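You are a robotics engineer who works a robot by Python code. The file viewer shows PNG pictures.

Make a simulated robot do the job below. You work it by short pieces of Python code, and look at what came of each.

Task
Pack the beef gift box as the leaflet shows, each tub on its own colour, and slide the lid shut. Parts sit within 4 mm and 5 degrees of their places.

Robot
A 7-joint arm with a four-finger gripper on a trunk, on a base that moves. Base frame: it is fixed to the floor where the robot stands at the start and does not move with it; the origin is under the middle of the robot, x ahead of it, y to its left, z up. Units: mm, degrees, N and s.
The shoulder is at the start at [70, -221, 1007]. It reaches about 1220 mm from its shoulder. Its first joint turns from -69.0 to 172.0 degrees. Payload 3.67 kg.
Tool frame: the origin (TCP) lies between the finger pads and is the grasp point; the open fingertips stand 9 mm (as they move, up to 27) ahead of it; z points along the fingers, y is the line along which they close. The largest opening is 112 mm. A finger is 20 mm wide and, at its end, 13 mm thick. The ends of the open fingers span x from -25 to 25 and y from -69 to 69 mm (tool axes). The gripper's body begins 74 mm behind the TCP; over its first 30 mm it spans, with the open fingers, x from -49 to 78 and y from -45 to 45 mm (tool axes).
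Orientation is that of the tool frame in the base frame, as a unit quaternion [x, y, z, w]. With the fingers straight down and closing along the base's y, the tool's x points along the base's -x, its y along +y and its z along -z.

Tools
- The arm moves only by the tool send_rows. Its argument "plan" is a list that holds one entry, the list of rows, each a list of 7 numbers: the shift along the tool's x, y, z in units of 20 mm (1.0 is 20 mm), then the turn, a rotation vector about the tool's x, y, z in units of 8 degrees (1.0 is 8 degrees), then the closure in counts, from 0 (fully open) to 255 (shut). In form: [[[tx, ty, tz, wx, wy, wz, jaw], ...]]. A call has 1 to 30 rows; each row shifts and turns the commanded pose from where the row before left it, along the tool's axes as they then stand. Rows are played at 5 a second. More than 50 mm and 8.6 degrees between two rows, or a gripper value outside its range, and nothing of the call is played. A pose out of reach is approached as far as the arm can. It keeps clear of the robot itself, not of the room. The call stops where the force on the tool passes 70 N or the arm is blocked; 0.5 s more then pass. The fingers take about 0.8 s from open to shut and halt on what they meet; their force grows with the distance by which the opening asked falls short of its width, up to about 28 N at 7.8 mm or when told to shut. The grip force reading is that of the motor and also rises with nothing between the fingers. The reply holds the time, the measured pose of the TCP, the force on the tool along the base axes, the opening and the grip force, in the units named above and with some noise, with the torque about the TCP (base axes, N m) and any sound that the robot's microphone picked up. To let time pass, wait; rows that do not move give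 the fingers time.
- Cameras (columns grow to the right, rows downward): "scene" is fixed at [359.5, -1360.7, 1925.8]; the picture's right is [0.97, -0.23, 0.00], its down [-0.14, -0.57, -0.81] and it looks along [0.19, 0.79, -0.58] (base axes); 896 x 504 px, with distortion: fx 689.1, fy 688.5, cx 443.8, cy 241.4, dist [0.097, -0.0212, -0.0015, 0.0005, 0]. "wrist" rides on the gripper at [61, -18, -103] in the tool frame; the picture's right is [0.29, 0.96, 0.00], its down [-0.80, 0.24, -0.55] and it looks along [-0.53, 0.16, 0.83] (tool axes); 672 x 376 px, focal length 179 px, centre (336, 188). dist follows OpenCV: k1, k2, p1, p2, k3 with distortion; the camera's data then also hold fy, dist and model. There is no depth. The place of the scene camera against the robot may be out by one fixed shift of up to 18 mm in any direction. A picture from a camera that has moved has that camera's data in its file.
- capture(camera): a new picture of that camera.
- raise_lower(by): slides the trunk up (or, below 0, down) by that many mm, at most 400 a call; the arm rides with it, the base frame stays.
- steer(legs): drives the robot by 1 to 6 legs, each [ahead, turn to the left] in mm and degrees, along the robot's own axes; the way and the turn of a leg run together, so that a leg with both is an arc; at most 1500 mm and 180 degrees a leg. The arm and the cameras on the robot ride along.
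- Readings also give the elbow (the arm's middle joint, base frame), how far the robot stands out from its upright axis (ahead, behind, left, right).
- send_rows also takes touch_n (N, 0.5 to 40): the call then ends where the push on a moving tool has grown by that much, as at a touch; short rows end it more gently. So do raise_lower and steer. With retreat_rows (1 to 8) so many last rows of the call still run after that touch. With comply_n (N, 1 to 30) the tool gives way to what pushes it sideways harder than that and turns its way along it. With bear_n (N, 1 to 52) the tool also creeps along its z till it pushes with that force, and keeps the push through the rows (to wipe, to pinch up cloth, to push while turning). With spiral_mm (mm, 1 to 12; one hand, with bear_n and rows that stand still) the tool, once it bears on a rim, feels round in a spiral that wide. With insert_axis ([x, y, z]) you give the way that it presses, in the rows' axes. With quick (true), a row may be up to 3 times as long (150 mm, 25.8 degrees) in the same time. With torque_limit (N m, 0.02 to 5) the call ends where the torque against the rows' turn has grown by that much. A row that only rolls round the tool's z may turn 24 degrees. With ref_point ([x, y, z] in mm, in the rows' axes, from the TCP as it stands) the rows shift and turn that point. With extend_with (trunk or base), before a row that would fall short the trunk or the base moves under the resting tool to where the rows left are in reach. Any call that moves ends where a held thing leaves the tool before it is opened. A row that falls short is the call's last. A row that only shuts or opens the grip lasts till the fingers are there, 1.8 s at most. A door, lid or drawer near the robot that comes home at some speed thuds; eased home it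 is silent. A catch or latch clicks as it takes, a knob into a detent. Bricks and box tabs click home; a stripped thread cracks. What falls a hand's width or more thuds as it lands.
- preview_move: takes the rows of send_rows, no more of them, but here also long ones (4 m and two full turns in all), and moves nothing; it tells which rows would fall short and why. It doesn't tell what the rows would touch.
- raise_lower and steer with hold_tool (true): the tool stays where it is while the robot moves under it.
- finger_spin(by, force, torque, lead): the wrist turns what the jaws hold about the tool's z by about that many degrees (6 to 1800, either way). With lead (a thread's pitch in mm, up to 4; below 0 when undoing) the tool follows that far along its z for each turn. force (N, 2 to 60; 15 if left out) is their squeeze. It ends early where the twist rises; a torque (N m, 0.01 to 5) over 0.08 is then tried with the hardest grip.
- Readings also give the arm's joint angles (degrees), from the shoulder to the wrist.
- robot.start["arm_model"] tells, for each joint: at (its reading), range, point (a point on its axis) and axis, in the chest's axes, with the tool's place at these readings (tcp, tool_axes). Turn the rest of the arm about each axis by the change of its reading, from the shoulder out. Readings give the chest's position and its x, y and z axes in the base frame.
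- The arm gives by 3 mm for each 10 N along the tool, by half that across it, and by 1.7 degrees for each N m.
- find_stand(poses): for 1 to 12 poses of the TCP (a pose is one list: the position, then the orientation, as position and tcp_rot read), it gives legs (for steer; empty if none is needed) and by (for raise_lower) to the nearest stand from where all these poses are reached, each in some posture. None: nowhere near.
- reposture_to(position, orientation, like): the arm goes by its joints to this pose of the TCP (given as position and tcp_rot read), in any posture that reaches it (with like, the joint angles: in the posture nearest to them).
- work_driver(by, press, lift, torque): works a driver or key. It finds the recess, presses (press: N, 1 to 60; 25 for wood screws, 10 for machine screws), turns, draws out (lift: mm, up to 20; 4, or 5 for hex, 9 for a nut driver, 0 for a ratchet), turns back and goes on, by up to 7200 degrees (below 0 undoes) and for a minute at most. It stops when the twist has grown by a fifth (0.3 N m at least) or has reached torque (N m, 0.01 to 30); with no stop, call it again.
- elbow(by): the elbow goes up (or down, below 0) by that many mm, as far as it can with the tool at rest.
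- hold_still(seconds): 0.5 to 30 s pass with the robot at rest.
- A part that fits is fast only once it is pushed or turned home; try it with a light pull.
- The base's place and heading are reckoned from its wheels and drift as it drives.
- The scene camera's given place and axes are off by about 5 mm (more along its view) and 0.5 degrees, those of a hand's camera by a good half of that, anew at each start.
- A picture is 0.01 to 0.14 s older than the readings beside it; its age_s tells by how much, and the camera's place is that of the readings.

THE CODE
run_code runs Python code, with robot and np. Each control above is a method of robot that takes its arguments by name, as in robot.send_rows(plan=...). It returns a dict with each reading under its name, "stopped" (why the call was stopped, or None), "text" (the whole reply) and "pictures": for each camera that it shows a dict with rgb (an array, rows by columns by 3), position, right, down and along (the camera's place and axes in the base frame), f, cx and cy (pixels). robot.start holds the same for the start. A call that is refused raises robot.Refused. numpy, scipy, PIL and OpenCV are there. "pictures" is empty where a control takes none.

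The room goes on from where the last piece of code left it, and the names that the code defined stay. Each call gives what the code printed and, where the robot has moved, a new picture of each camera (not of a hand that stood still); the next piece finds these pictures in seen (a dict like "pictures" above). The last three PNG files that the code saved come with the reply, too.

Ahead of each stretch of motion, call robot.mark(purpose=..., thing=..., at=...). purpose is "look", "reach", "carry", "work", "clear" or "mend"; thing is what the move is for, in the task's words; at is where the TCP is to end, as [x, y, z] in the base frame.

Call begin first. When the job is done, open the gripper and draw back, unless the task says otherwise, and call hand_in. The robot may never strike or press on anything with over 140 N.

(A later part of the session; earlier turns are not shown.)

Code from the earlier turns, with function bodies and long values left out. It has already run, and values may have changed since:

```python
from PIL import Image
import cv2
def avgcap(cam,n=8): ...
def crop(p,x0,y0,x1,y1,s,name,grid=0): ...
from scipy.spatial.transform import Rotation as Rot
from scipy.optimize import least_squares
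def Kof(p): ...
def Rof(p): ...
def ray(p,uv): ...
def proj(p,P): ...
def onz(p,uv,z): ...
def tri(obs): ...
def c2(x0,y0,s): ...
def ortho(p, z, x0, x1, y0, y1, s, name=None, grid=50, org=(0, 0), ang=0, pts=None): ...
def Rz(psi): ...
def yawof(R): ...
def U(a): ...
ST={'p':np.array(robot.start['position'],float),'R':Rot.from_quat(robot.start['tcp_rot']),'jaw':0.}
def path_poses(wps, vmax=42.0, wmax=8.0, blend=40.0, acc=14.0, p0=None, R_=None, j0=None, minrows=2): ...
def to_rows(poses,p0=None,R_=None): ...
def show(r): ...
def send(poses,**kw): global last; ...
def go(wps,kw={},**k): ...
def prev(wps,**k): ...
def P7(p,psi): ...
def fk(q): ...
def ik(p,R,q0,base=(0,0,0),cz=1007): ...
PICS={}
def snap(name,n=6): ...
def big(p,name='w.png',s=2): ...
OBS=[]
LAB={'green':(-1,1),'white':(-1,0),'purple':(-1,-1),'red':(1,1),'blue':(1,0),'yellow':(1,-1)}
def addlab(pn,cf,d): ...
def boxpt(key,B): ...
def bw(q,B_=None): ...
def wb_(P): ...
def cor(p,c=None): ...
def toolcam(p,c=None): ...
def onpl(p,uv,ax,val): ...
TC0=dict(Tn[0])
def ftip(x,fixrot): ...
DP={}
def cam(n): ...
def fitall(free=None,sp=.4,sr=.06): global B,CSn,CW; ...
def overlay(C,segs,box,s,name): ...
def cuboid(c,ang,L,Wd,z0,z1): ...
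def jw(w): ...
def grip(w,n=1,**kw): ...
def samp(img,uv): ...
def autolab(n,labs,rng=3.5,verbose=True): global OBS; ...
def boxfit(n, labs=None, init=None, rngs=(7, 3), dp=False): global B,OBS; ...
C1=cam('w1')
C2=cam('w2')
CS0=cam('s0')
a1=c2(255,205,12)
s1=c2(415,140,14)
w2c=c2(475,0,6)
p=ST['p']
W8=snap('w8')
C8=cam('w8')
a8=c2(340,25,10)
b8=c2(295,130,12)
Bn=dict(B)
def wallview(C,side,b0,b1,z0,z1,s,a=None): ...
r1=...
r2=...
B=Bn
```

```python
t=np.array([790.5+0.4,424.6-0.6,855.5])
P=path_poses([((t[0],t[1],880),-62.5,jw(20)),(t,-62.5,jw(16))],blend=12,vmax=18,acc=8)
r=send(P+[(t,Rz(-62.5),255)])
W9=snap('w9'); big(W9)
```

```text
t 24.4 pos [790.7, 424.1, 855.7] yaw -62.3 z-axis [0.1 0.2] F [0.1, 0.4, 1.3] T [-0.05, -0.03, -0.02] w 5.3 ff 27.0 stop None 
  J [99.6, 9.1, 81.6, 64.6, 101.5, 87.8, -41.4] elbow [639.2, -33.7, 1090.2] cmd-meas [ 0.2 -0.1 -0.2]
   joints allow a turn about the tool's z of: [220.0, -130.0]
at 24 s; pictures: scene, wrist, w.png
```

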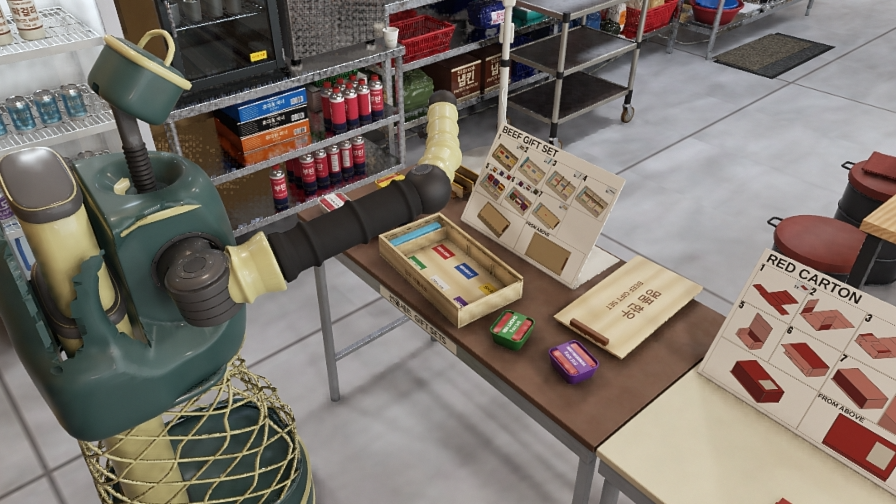

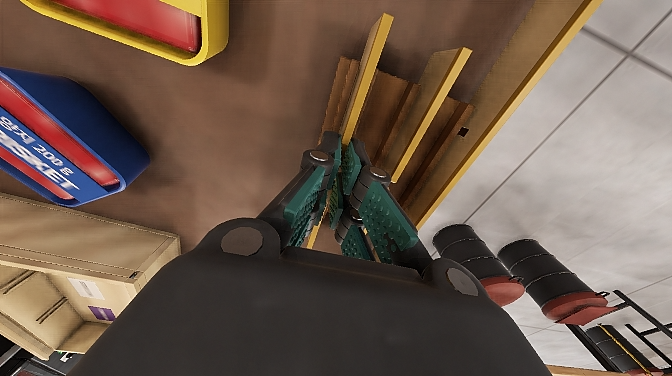

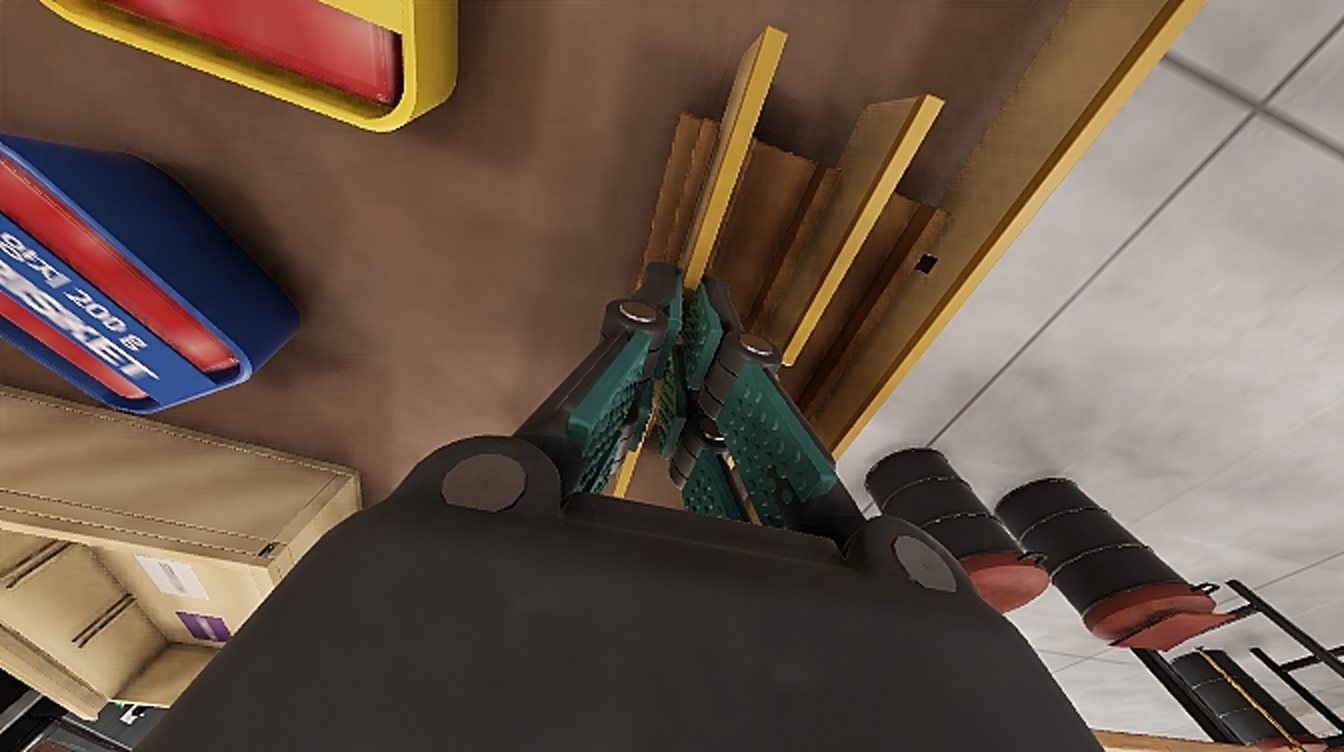

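```python
g=bw([0,-51.5,855]); print(g)
robot.mark(purpose='carry',thing='first short divider',at=g.tolist())
p=ST['p']
r=go([((p[0],p[1],935),-62.5),((735,290,950),-45),((g[0]-3,g[1]+10,945),5),((g[0],g[1],922),7)],blend=[30,60,25])
W10=snap('w10'); big(W10); boxfit('w10')
```

```text
[726.3 -67.9 855. ]
t 28.8 pos [726.9, -67.0, 923.0] yaw 6.8 z-axis [ 0.  -0.1] F [-1.0, -0.9, -0.4] T [0.01, 0.0, -0.05] w 5.3 ff 26.1 stop None 
  J [105.5, 64.3, 87.3, 114.1, 100.7, 97.6, -114.8] elbow [545.7, -508.7, 1077.0] cmd-meas [-0.6 -0.9 -1. ]
   joints allow a turn about the tool's z of: [290.0, -50.0]
w10 box [706.67, -20.82, 21.7, 1.25] 17 rms 1.13
at 29 s; pictures: scene, wrist, w.png
```

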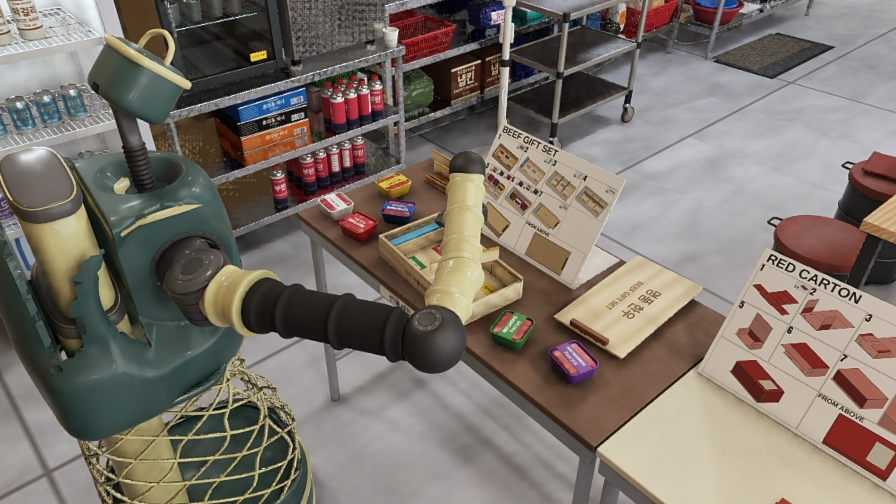

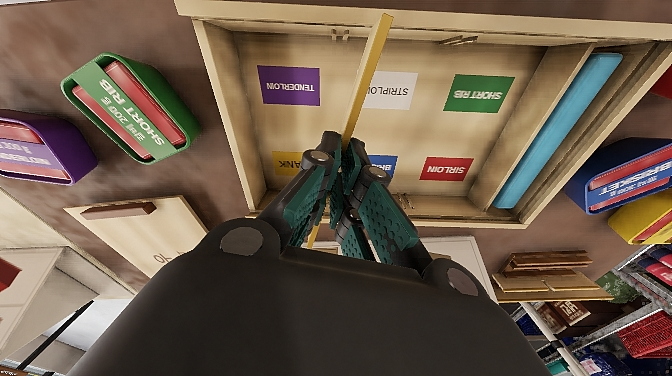

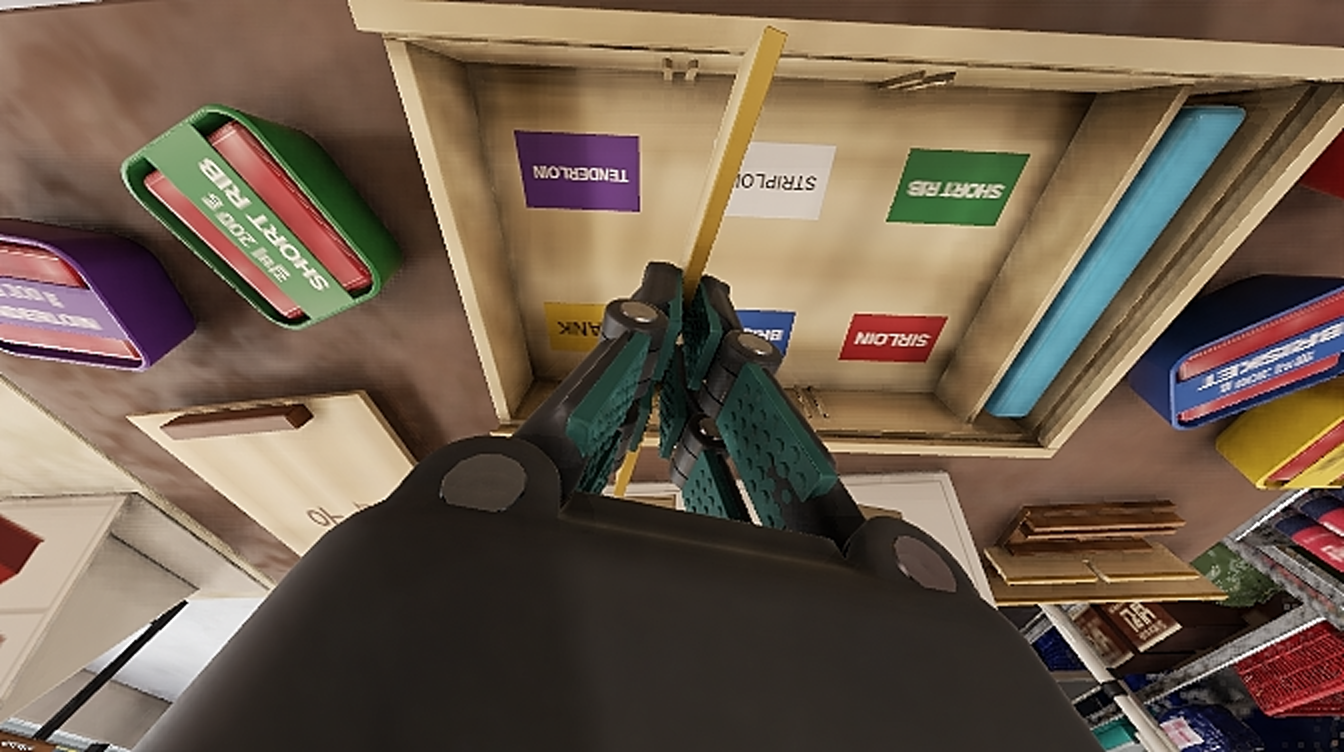

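```python
def relpose(n,labs=None,rngs=(6,3)):
    # true tool pose in the box frame, from the picture alone (orientation from the readings)
    global OBS
    DP[n]=np.zeros(6)
    for rng in rngs:
        keep=OBS; OBS=[]; autolab(n,labs or list(LAB),rng=rng,verbose=False); ob=OBS; OBS=keep
        C0=cor(PICS[n])
        def f(x):
            C=cor(C0,x); return np.r_[np.ravel(proj(C,[boxpt(k,B) for _,k,_u in ob])-np.array([uv for _,k,uv in ob])),x[3:]*.5]
        s=least_squares(f,DP[n],loss='cauchy',f_scale=.3); DP[n]=s.x
    C=cam(n); T=cor(TC0); Mt=Rof(C).T@Rof(T); o=C['position']-Mt@T['position']; R=Rot.from_matrix(Mt)
    print(n,len(ob),'med res %.2f'%np.median(np.abs(s.fun[:-3])),'DP',np.round(s.x,2).tolist(),'tool in box',np.round(wb_(o),2).tolist(),'yaw rel %.2f'%(yawof(R)-B['ang']),'tilt',np.round(np.degrees([Mt[:,2]@U(B['ang']),Mt[:,2]@U(B['ang']+90)]),2).tolist(),'| cmd in box',np.round(wb_(PICS[n]['cmd']),2).tolist(),'%.2f'%(yawof(PICS[n]['cmdR'])-B['ang']))
    return o,R
o,R=relpose('w10')
def tcam(p): T=cor(TC0); T['rgb']=p['rgb']; return T
overlay(tcam(W10),cuboid((0,0),0,180,5,14.2,50),(345,0,405,70),14,'a.png');
overlay(tcam(W10),cuboid((0,0),0,180,5,14.2,50),(295,190,345,260),14,'b.png');
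```

```text
w10 16 med res 0.05 DP [0.39, -1.34, 0.66, 0.19, 0.08, 0.03] tool in box [-0.56, -52.29, 922.48] yaw rel -14.90 tilt [0.07, -0.13] | cmd in box [0.84, -50.98, 922.0] -14.70
at 29 s; pictures: a.png, b.png
```

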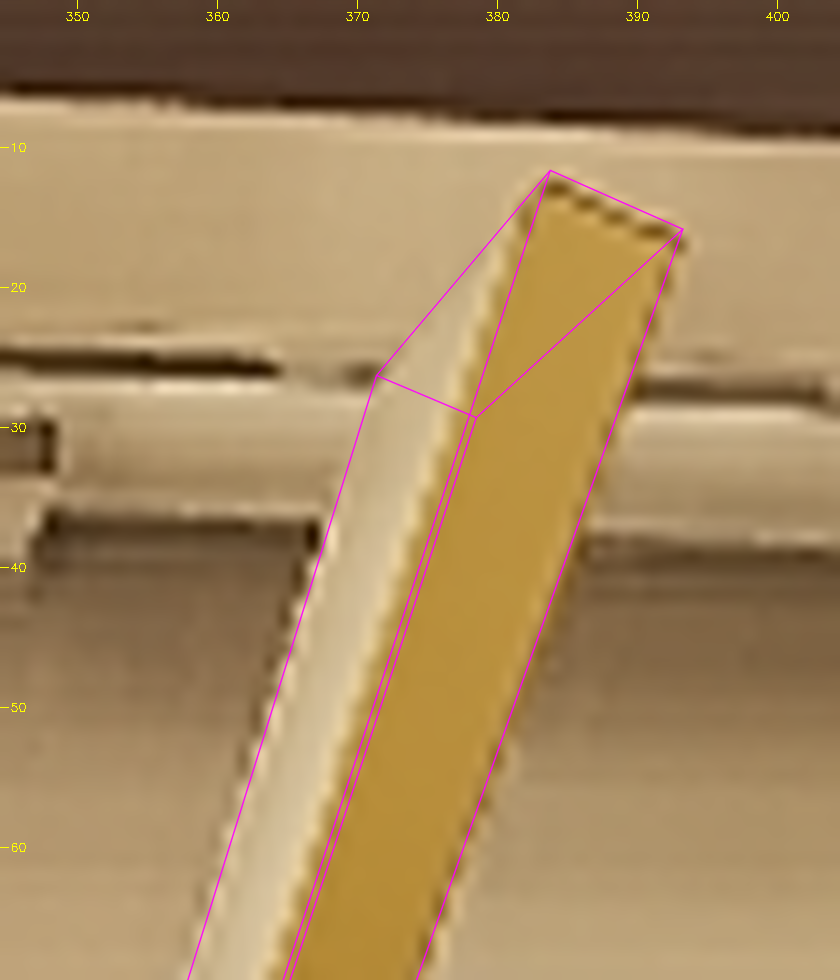

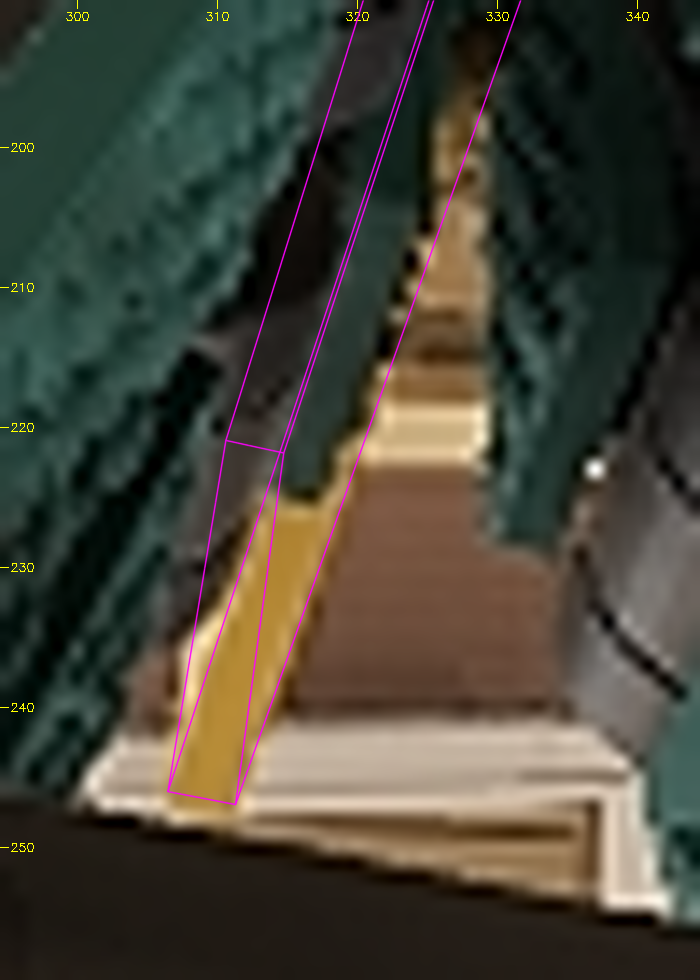

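```python
A0=B['ang']
t=bw([0.6,-50.8,894.5])
r=go([(t+[0,0,4.5],A0-11),(t,A0)],blend=5,vmax=14,wmax=3.5,acc=6)
W11=snap('w11'); big(W11); 
print('before',B['x'],B['y'],B['ang']); boxfit('w11',rngs=(4,2)); o,R=relpose('w11')
crop(W11,335,0,425,70,12,'a.png',10);
```

```text
t 30.6 pos [724.8, -68.1, 894.6] yaw 21.6 z-axis [0. 0.] F [0.3, 0.4, -0.4] T [0.0, 0.0, -0.02] w 5.3 ff 26.3 stop None 
  J [103.5, 64.7, 86.9, 115.0, 99.1, 95.9, -129.2] elbow [547.1, -512.3, 1061.8] cmd-meas [ 1.2  0.3 -0.1]
   joints allow a turn about the tool's z of: [300.0, -40.0]
before 706.6741589927824 -20.82260405667679 21.700937102312885
w11 box [706.21, -20.38, 21.89, 0.33] 15 rms 0.68
w11 15 med res 0.05 DP [0.35, -0.31, 0.02, 0.07, 0.09, 0.07] tool in box [-1.22, -51.36, 894.45] yaw rel -0.33 tilt [0.07, -0.12] | cmd in box [0.69, -51.39, 894.5] -0.19
at 31 s; pictures: scene, wrist, w.png, a.png
```

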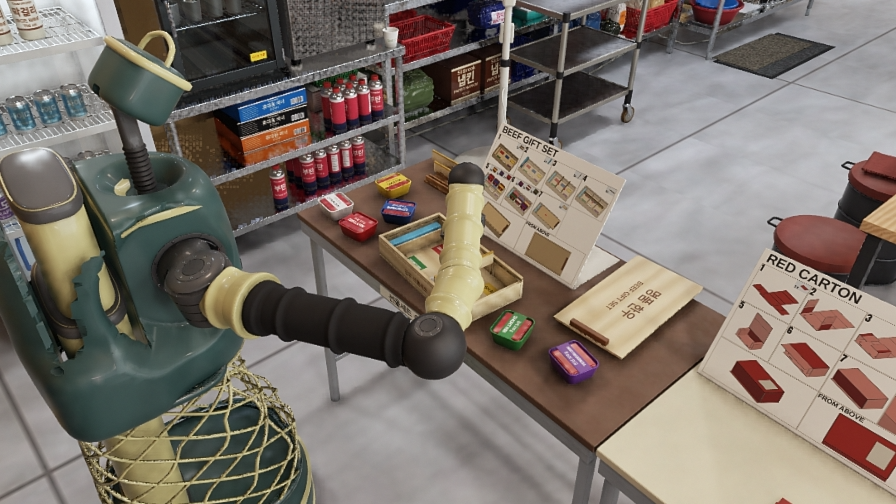

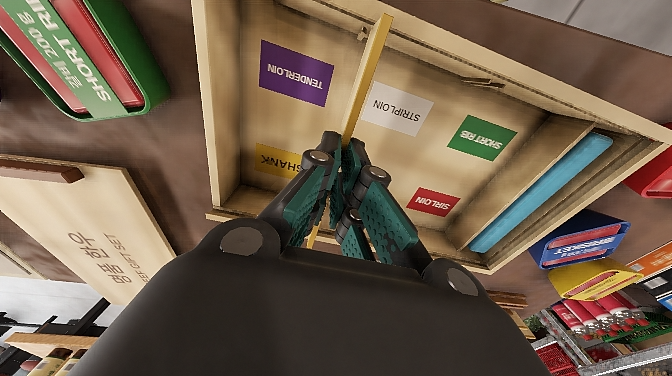

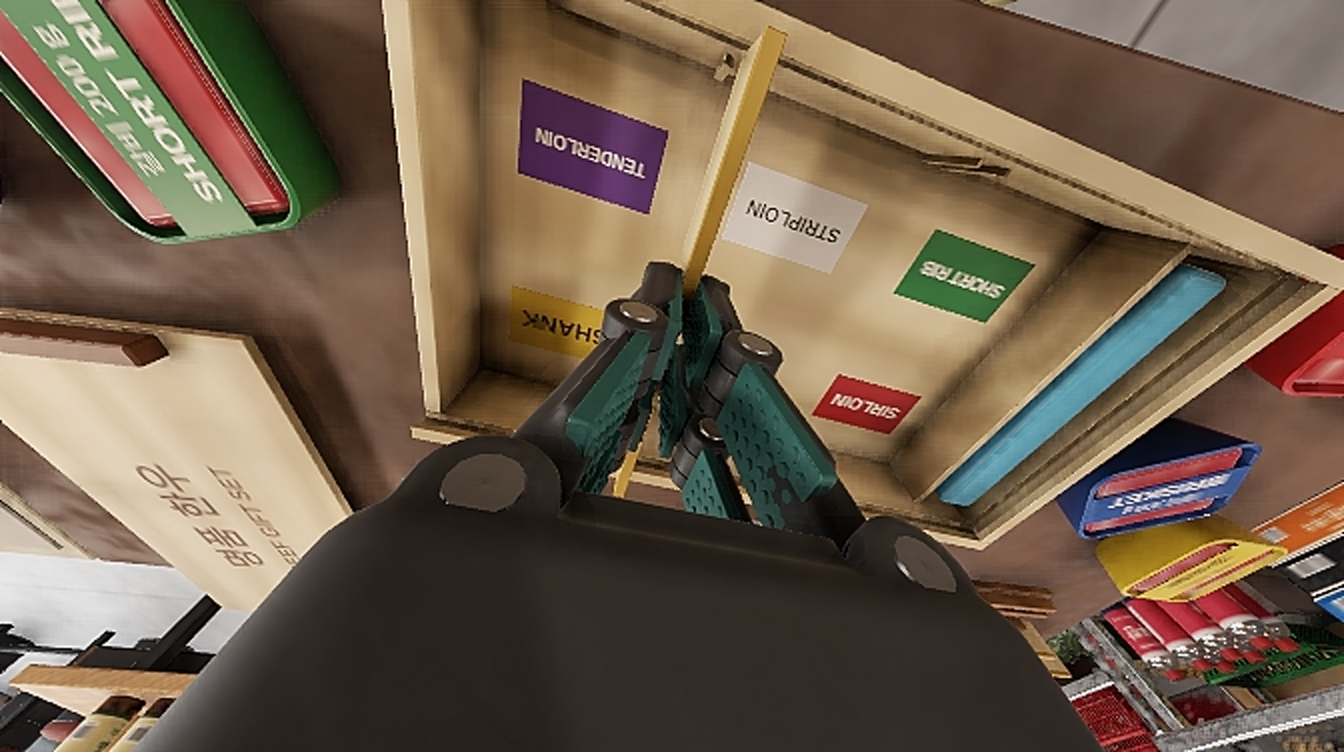

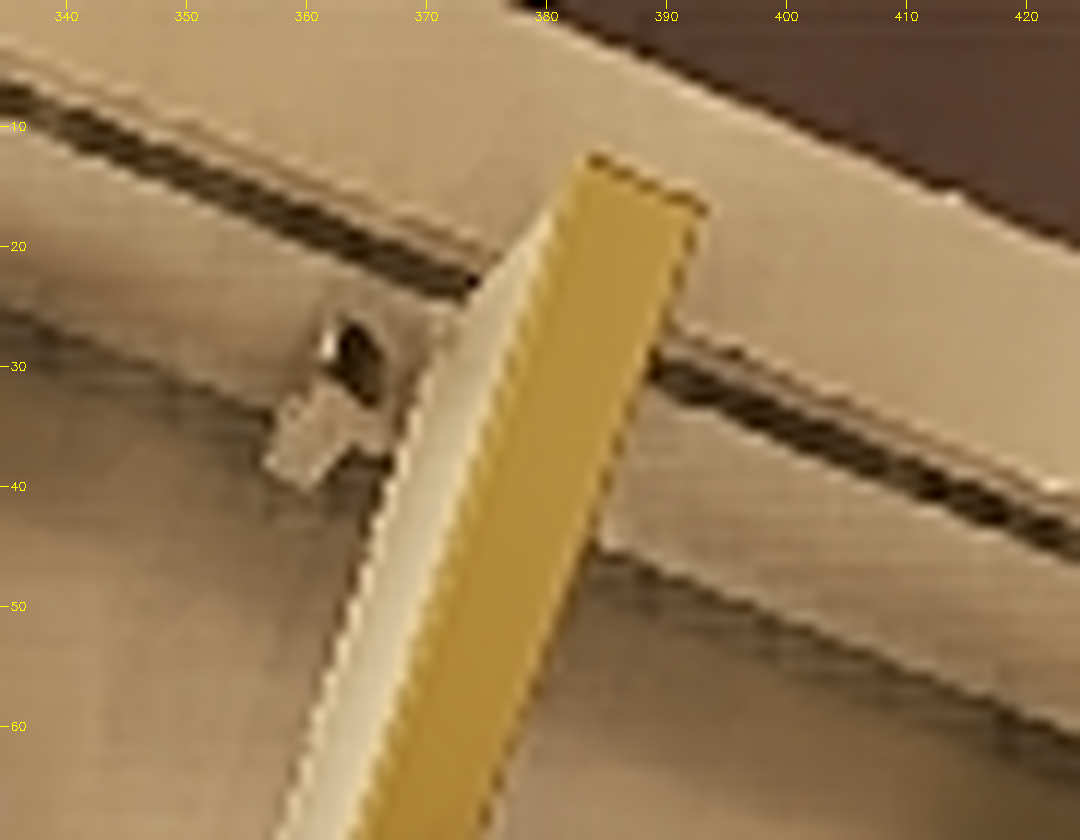

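```python
t=bw([1.2,-51.6,851.5])
r=go([(bw([1.2,-51.6,888]),B['ang']+.1),(t,B['ang']+.1)],blend=3,vmax=5,acc=5,kw=dict(touch_n=5))
W12=snap('w12'); big(W12); boxfit('w12',rngs=(4,2)); o,R=relpose('w12')
```

```text
t 33.5 pos [727.2, -68.2, 853.4] yaw 22.0 z-axis [-0.2  0.1] F [0.6, -0.1, 0.4] T [0.03, 0.02, -0.05] w 5.3 ff 26.4 stop stopped in row 10: the force on the tool changed by as much as was asked; the commanded pose now lies on the row's line, as far along as the tool got 
  J [101.4, 65.1, 84.7, 115.6, 96.6, 92.5, -129.8] elbow [544.9, -511.6, 1053.6] cmd-meas [0. 0. 0.]
   joints allow a turn about the tool's z of: [300.0, -40.0] | stopped in row 10: the force on the tool changed by as much as was asked; the commanded pose now lies on the row's line, as far along as the tool got
w12 box [708.48, -21.19, 21.95, 1.67] 15 rms 0.12
w12 15 med res 0.05 DP [0.17, -1.21, 1.26, 0.11, 0.05, 0.03] tool in box [-0.27, -51.83, 853.08] yaw rel 0.09 tilt [0.01, -0.03] | cmd in box [-0.21, -50.6, 853.4] 0.07
at 34 s; pictures: scene, wrist, w.png
```

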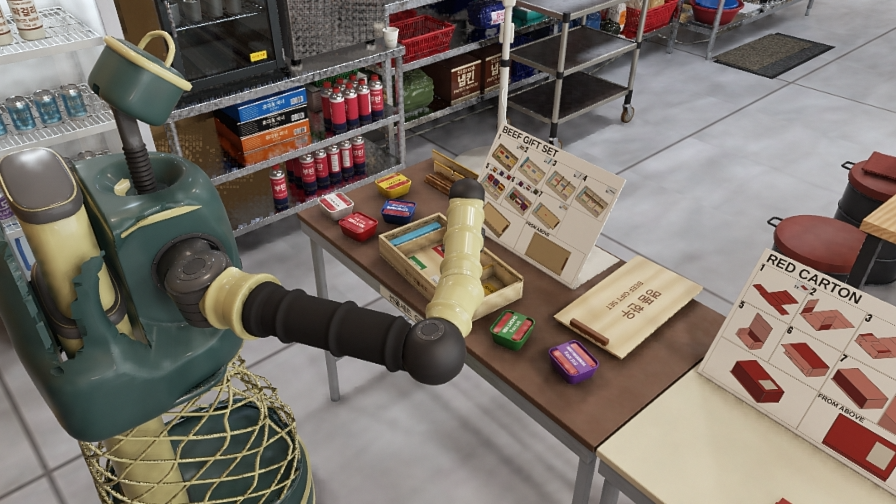

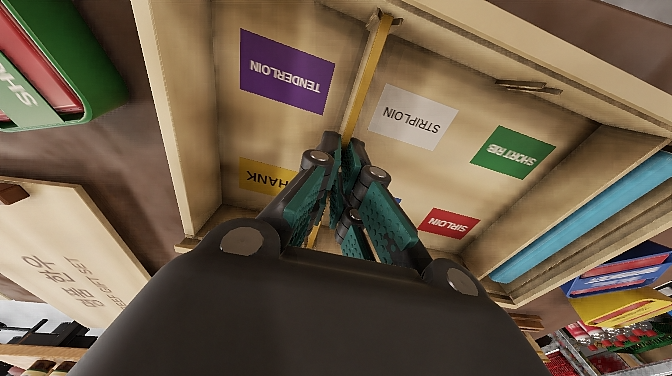

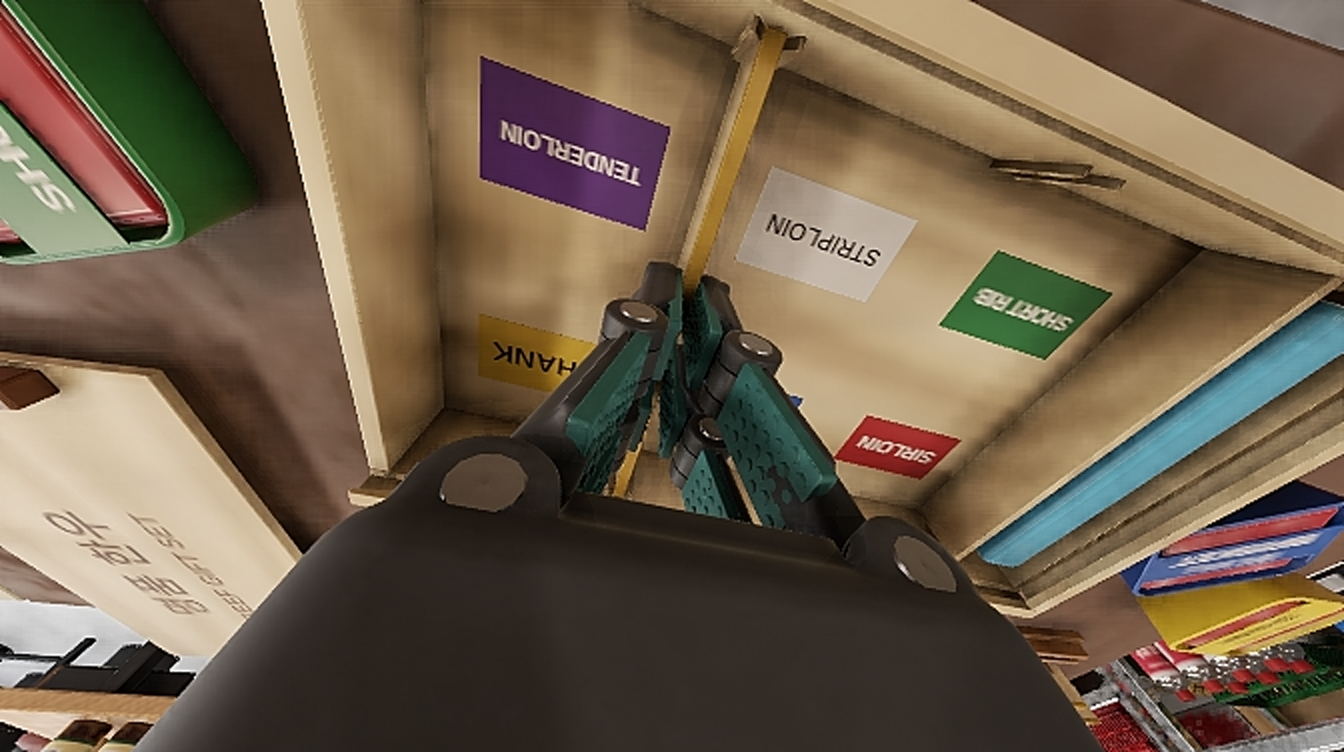

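```python
robot.mark(purpose='clear',thing='first short divider',at=(ST['p']+[0,0,60]).tolist())
p=ST['p']; 
r=send([(p,ST['R'],jw(22))])
robot.mark(purpose='reach',thing='second short divider',at=[830.6,446.2,855.5])
r=go([((p[0],p[1],940),None),((745,290,945),-40),((822,432,940),-61,jw(24)),((830.6,446,903),-62.5,jw(24))],blend=[30,60,25])
W13=snap('w13'); big(W13)
crop(W13,340,20,450,130,10,'a.png',10); crop(W13,295,130,365,225,12,'b.png',10);
```

```text
t 34.0 pos [726.6, -69.1, 853.5] yaw 21.9 z-axis [-0.1  0.1] F [0.2, 0.0, -0.3] T [0.03, 0.0, -0.01] w 22.3 ff 0.1 stop None 
  J [101.4, 65.2, 84.7, 115.7, 96.6, 92.4, -129.8] elbow [544.9, -511.6, 1053.6] cmd-meas [ 0.6  0.9 -0.1]
   mean force: [0.1, 0.52, 0.06] | joints allow a turn about the tool's z of: [300.0, -40.0]
t 39.0 pos [831.2, 444.1, 905.4] yaw -62.7 z-axis [0.2 0. ] F [0.6, -0.3, 0.9] T [0.02, 0.01, 0.01] w 23.3 ff 0.1 stop None 
  J [101.8, 3.5, 81.2, 51.0, 104.0, 91.2, -48.9] elbow [620.4, 12.1, 1108.6] cmd-meas [-0.6  1.9 -2.4]
   joints allow a turn about the tool's z of: [220.0, -120.0]
at 39 s; pictures: scene, wrist, w.png, a.png, b.png
```

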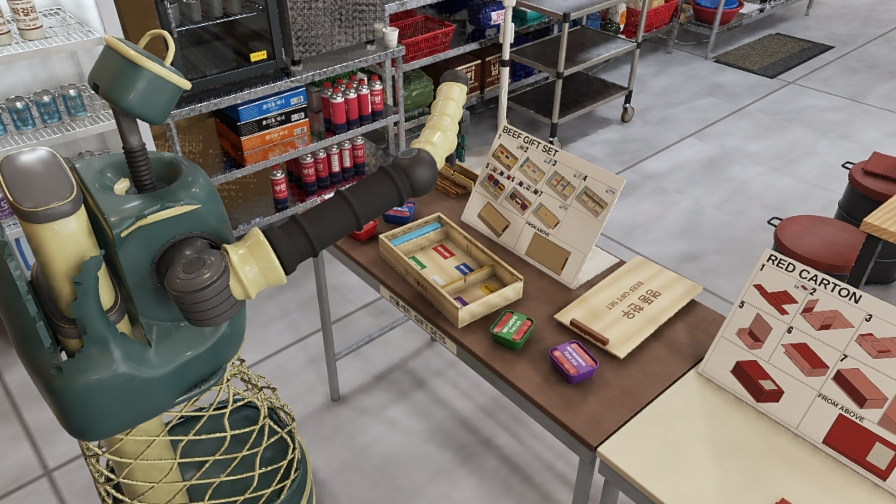

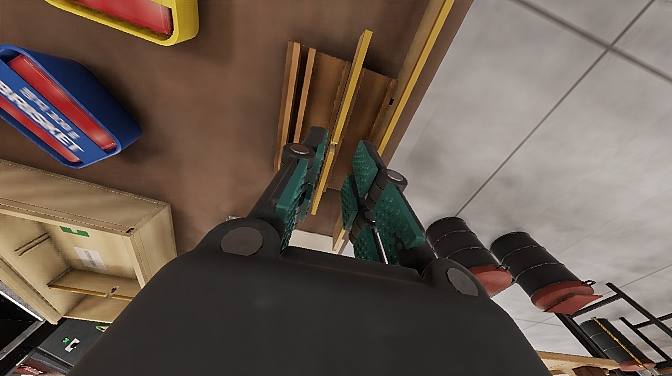

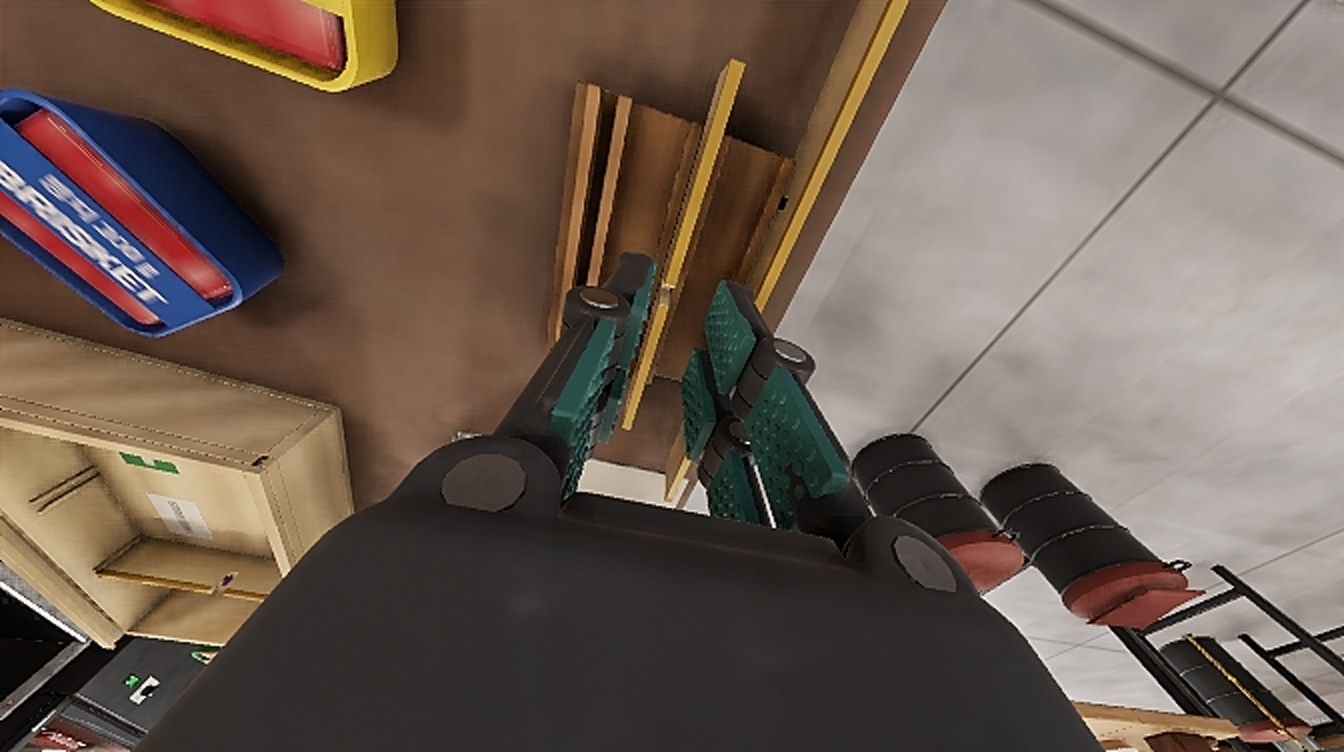

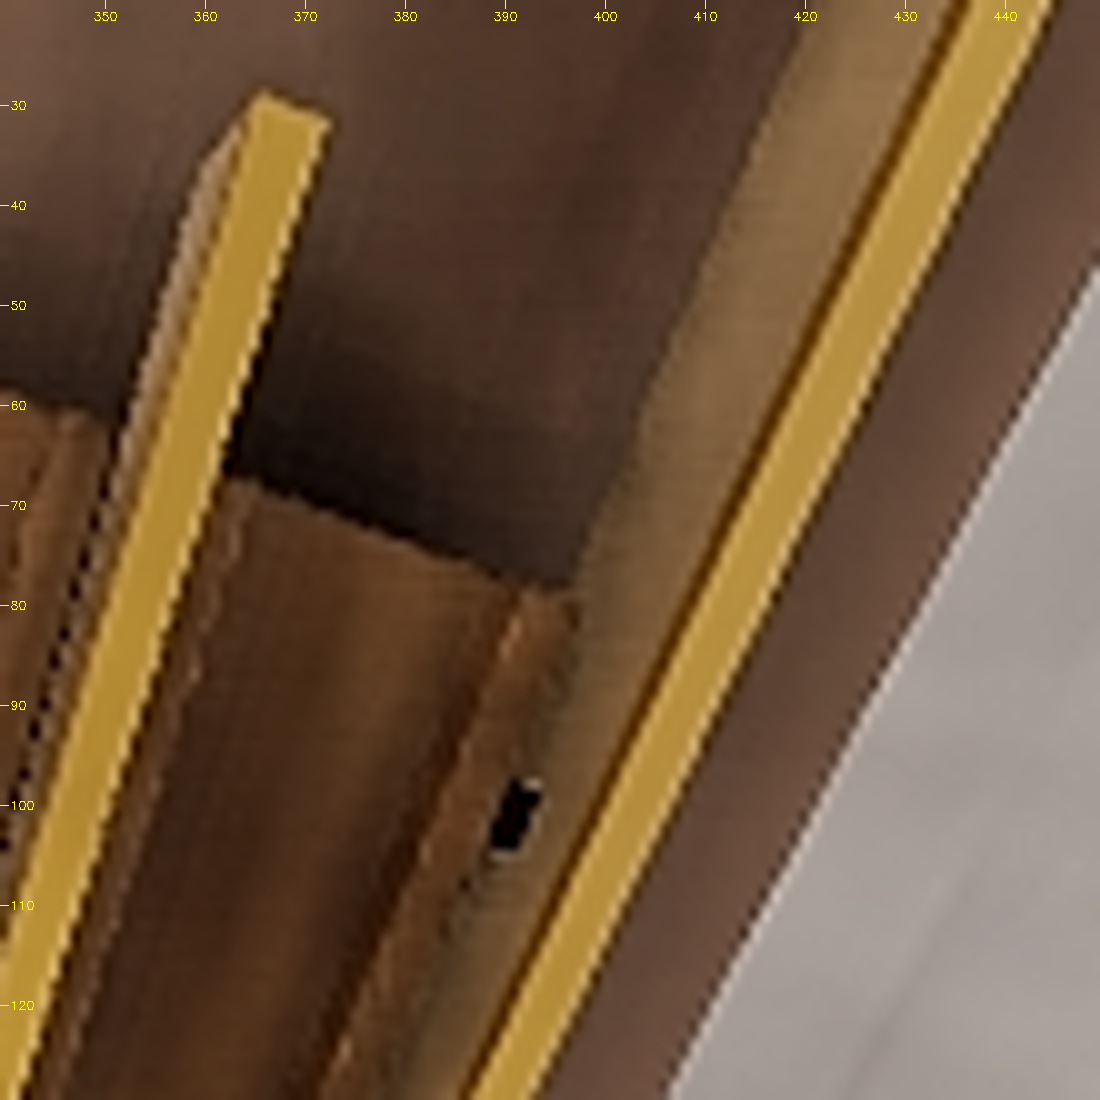

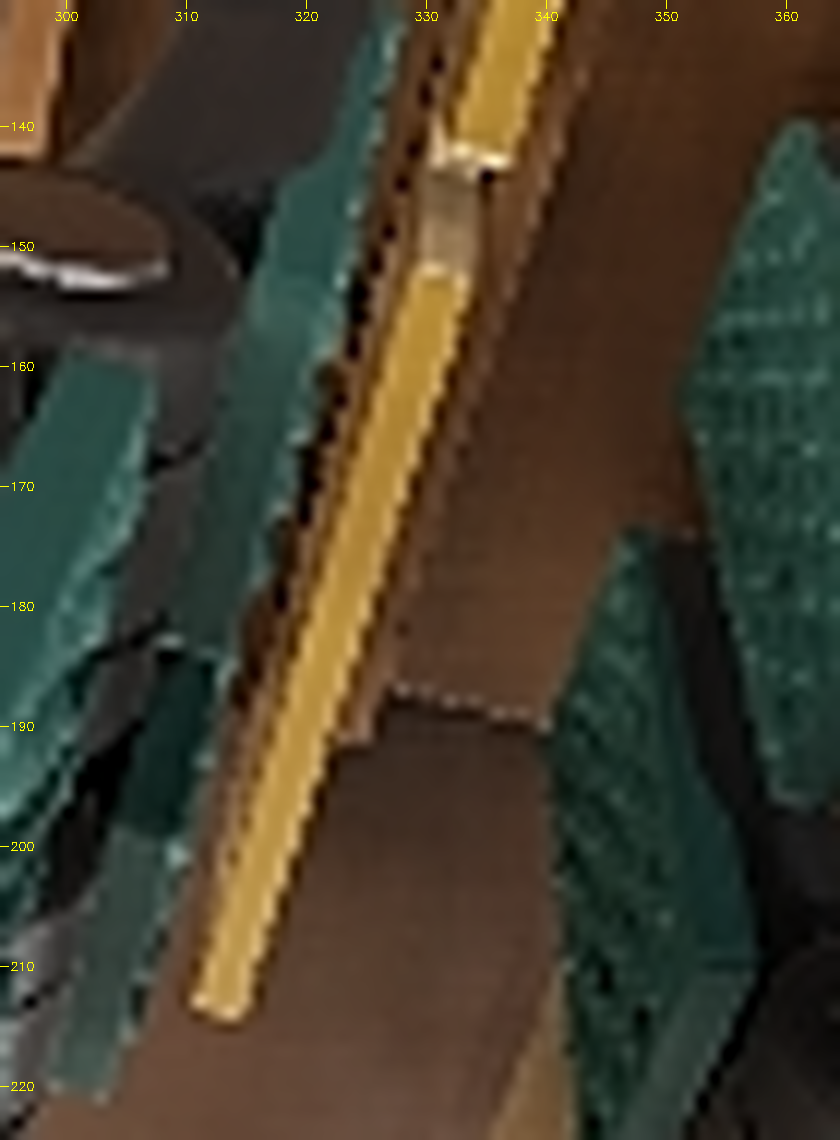

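```python
def camtool(n):
    C=cam(n); T=cor(TC0); Mt=Rof(C).T@Rof(T); return C['position']-Mt@T['position'],Rot.from_matrix(Mt)
for n in('w8','w9','w13'): print(n,camtool(n)[0],PICS[n]['tcp'],PICS[n]['cmd'])
C13=cam('w13'); a13=c2(340,20,10); z=841.3
N=onz(C13,[a13(260,90),a13(333,117)],z); Sx=onz(C13,[b8(192,1012),b8(244,1024)],z); sl=onz(C13,[b8(483,160),b8(447,272)],z)
d=N.mean(0)-Sx.mean(0); ang=np.degrees(np.arctan2(d[1],d[0])); ctr=(N.mean(0)+Sx.mean(0))/2
print('len',np.linalg.norm(d),'ang',ang,'ctr',ctr,'slot',sl.mean(0))
o,R=camtool('w13'); off=ST['p']-o; yoff=yawof(ST['R'])-yawof(R); print(off,yoff)
c=(ctr+sl.mean(0))/2
t=np.array([c[0]+off[0]*.7,c[1]+off[1]*.7,855.3+off[2]*.5]); psi=ang-180+yoff
print(t,psi)
P=path_poses([((t[0],t[1],880),psi,jw(20)),(t,psi,jw(16))],blend=12,vmax=18,acc=8)
r=send(P+[(t,Rz(psi),255)])
W14=snap('w14'); big(W14); print(camtool('w14')[0])
```

```text
w8 [789.8 426.2 904.3] [790.2 426.3 905.8] [791. 425. 905.]
w9 [790.7 424.4 854. ] [790.7 424.1 855.7] [790.9 424.  855.5]
w13 [831.4 445.7 904.3] [831.2 444.1 905.4] [830.6 446.  903. ]
len 181.20324221621323 ang 117.44511732590577 ctr [830.3 444.8 841.3] slot [830.4 444.9 841.3]
[-0.8  0.3 -1.3] 0.28627978936733456
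[829.8 445.  854.7] -62.268602884726896
t 40.8 pos [829.9, 445.3, 856.0] yaw -62.3 z-axis [ 0.2 -0.1] F [-0.1, -0.2, -0.3] T [0.0, 0.0, 0.01] w 5.3 ff 26.0 stop None 
  J [99.3, 4.2, 80.0, 53.0, 102.8, 88.3, -48.2] elbow [629.1, 8.5, 1082.4] cmd-meas [-0.1 -0.3 -1.3]
   joints allow a turn about the tool's z of: [220.0, -120.0]
[829.  444.5 855.3]
at 41 s; pictures: scene, wrist, w.png
```

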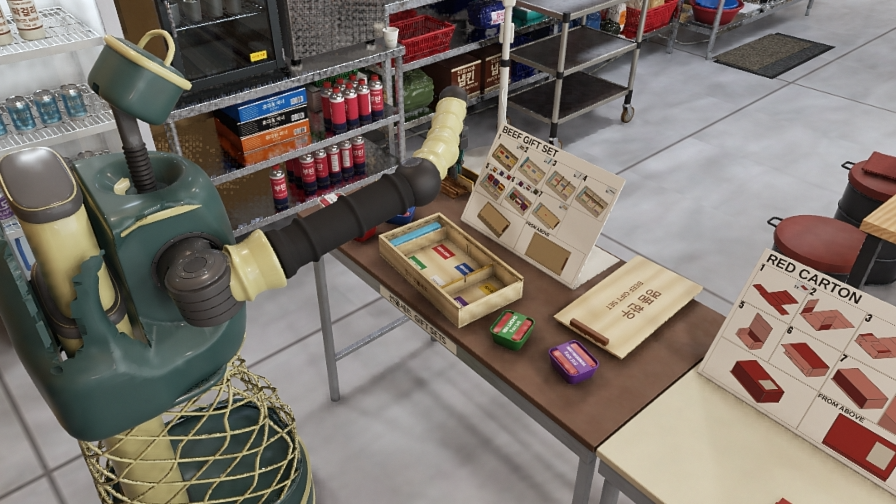

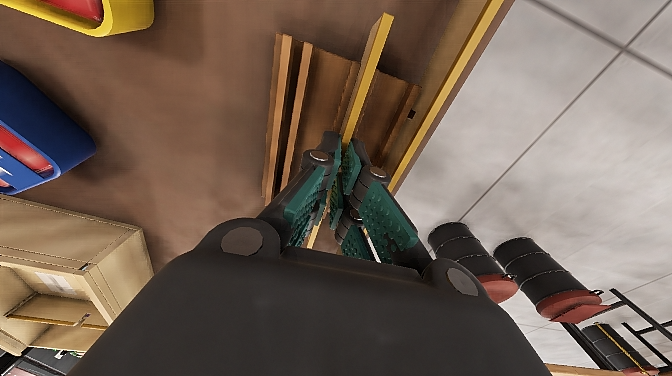

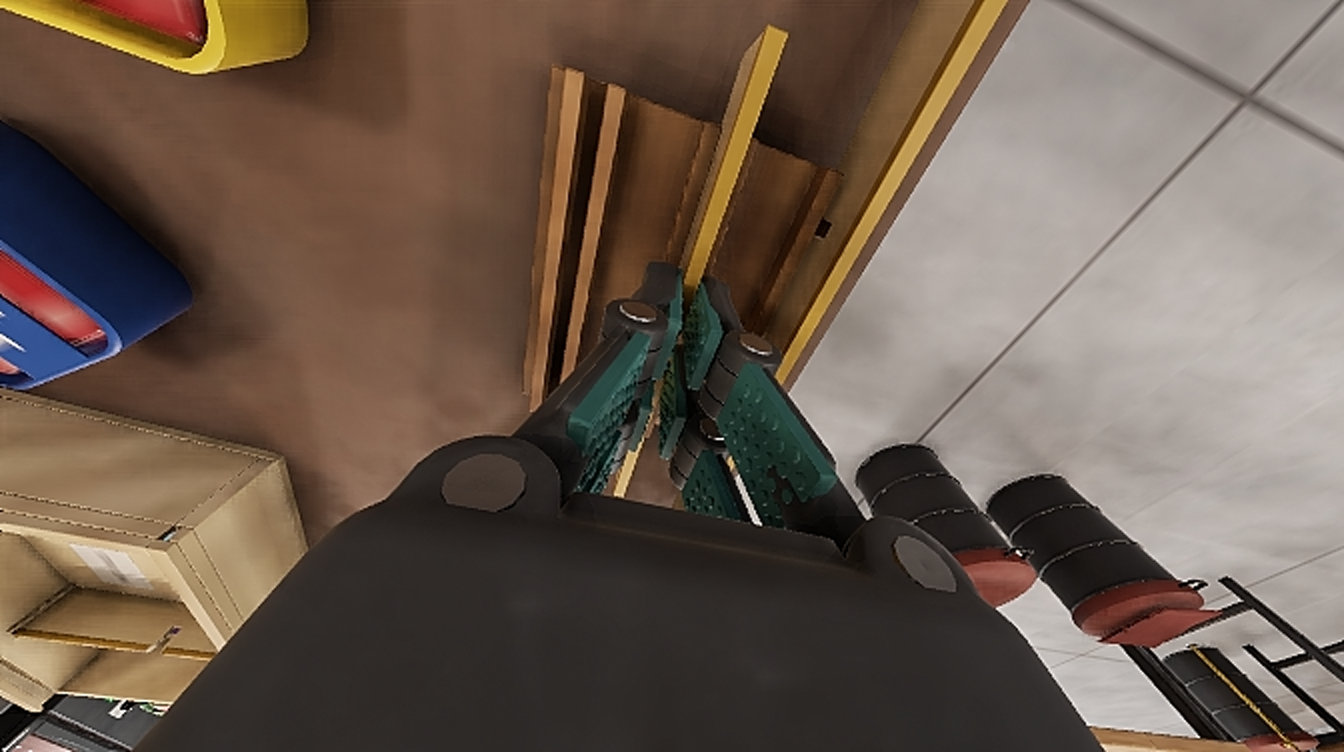

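```python
g=bw([0,51.6,854]); print(g)
robot.mark(purpose='carry',thing='second short divider',at=g.tolist())
p=ST['p']
r=go([((p[0],p[1],935),None),((740,320,950),-45),((g[0],g[1]+10,945),5),((g[0],g[1],921),7)],blend=[30,60,25])
W15=snap('w15'); big(W15); boxfit('w15',rngs=(5,2)); o,R=relpose('w15')
overlay(tcam(W15),cuboid((0,0),0,180,5,14.2,50),(345,0,405,70),10,'a.png');
```

```text
[689.2  26.7 854. ]
t 45.1 pos [687.7, 28.1, 922.3] yaw 7.0 z-axis [ 0.4 -0.1] F [-0.1, -0.1, -0.3] T [-0.02, 0.01, -0.02] w 5.3 ff 26.4 stop None 
  J [106.3, 55.1, 86.5, 115.8, 102.4, 94.9, -104.5] elbow [589.5, -442.4, 1094.0] cmd-meas [ 1.5 -1.4 -1.3]
   joints allow a turn about the tool's z of: [280.0, -70.0]
w15 box [708.78, -19.93, 21.88, 1.0] 15 rms 1.38
w15 14 med res 0.12 DP [0.67, -1.05, 1.06, 0.1, 0.12, 0.06] tool in box [-1.67, 51.91, 920.85] yaw rel -14.83 tilt [0.3, -0.32] | cmd in box [-0.8, 50.54, 921.0] -14.88
at 45 s; pictures: scene, wrist, w.png, a.png
```

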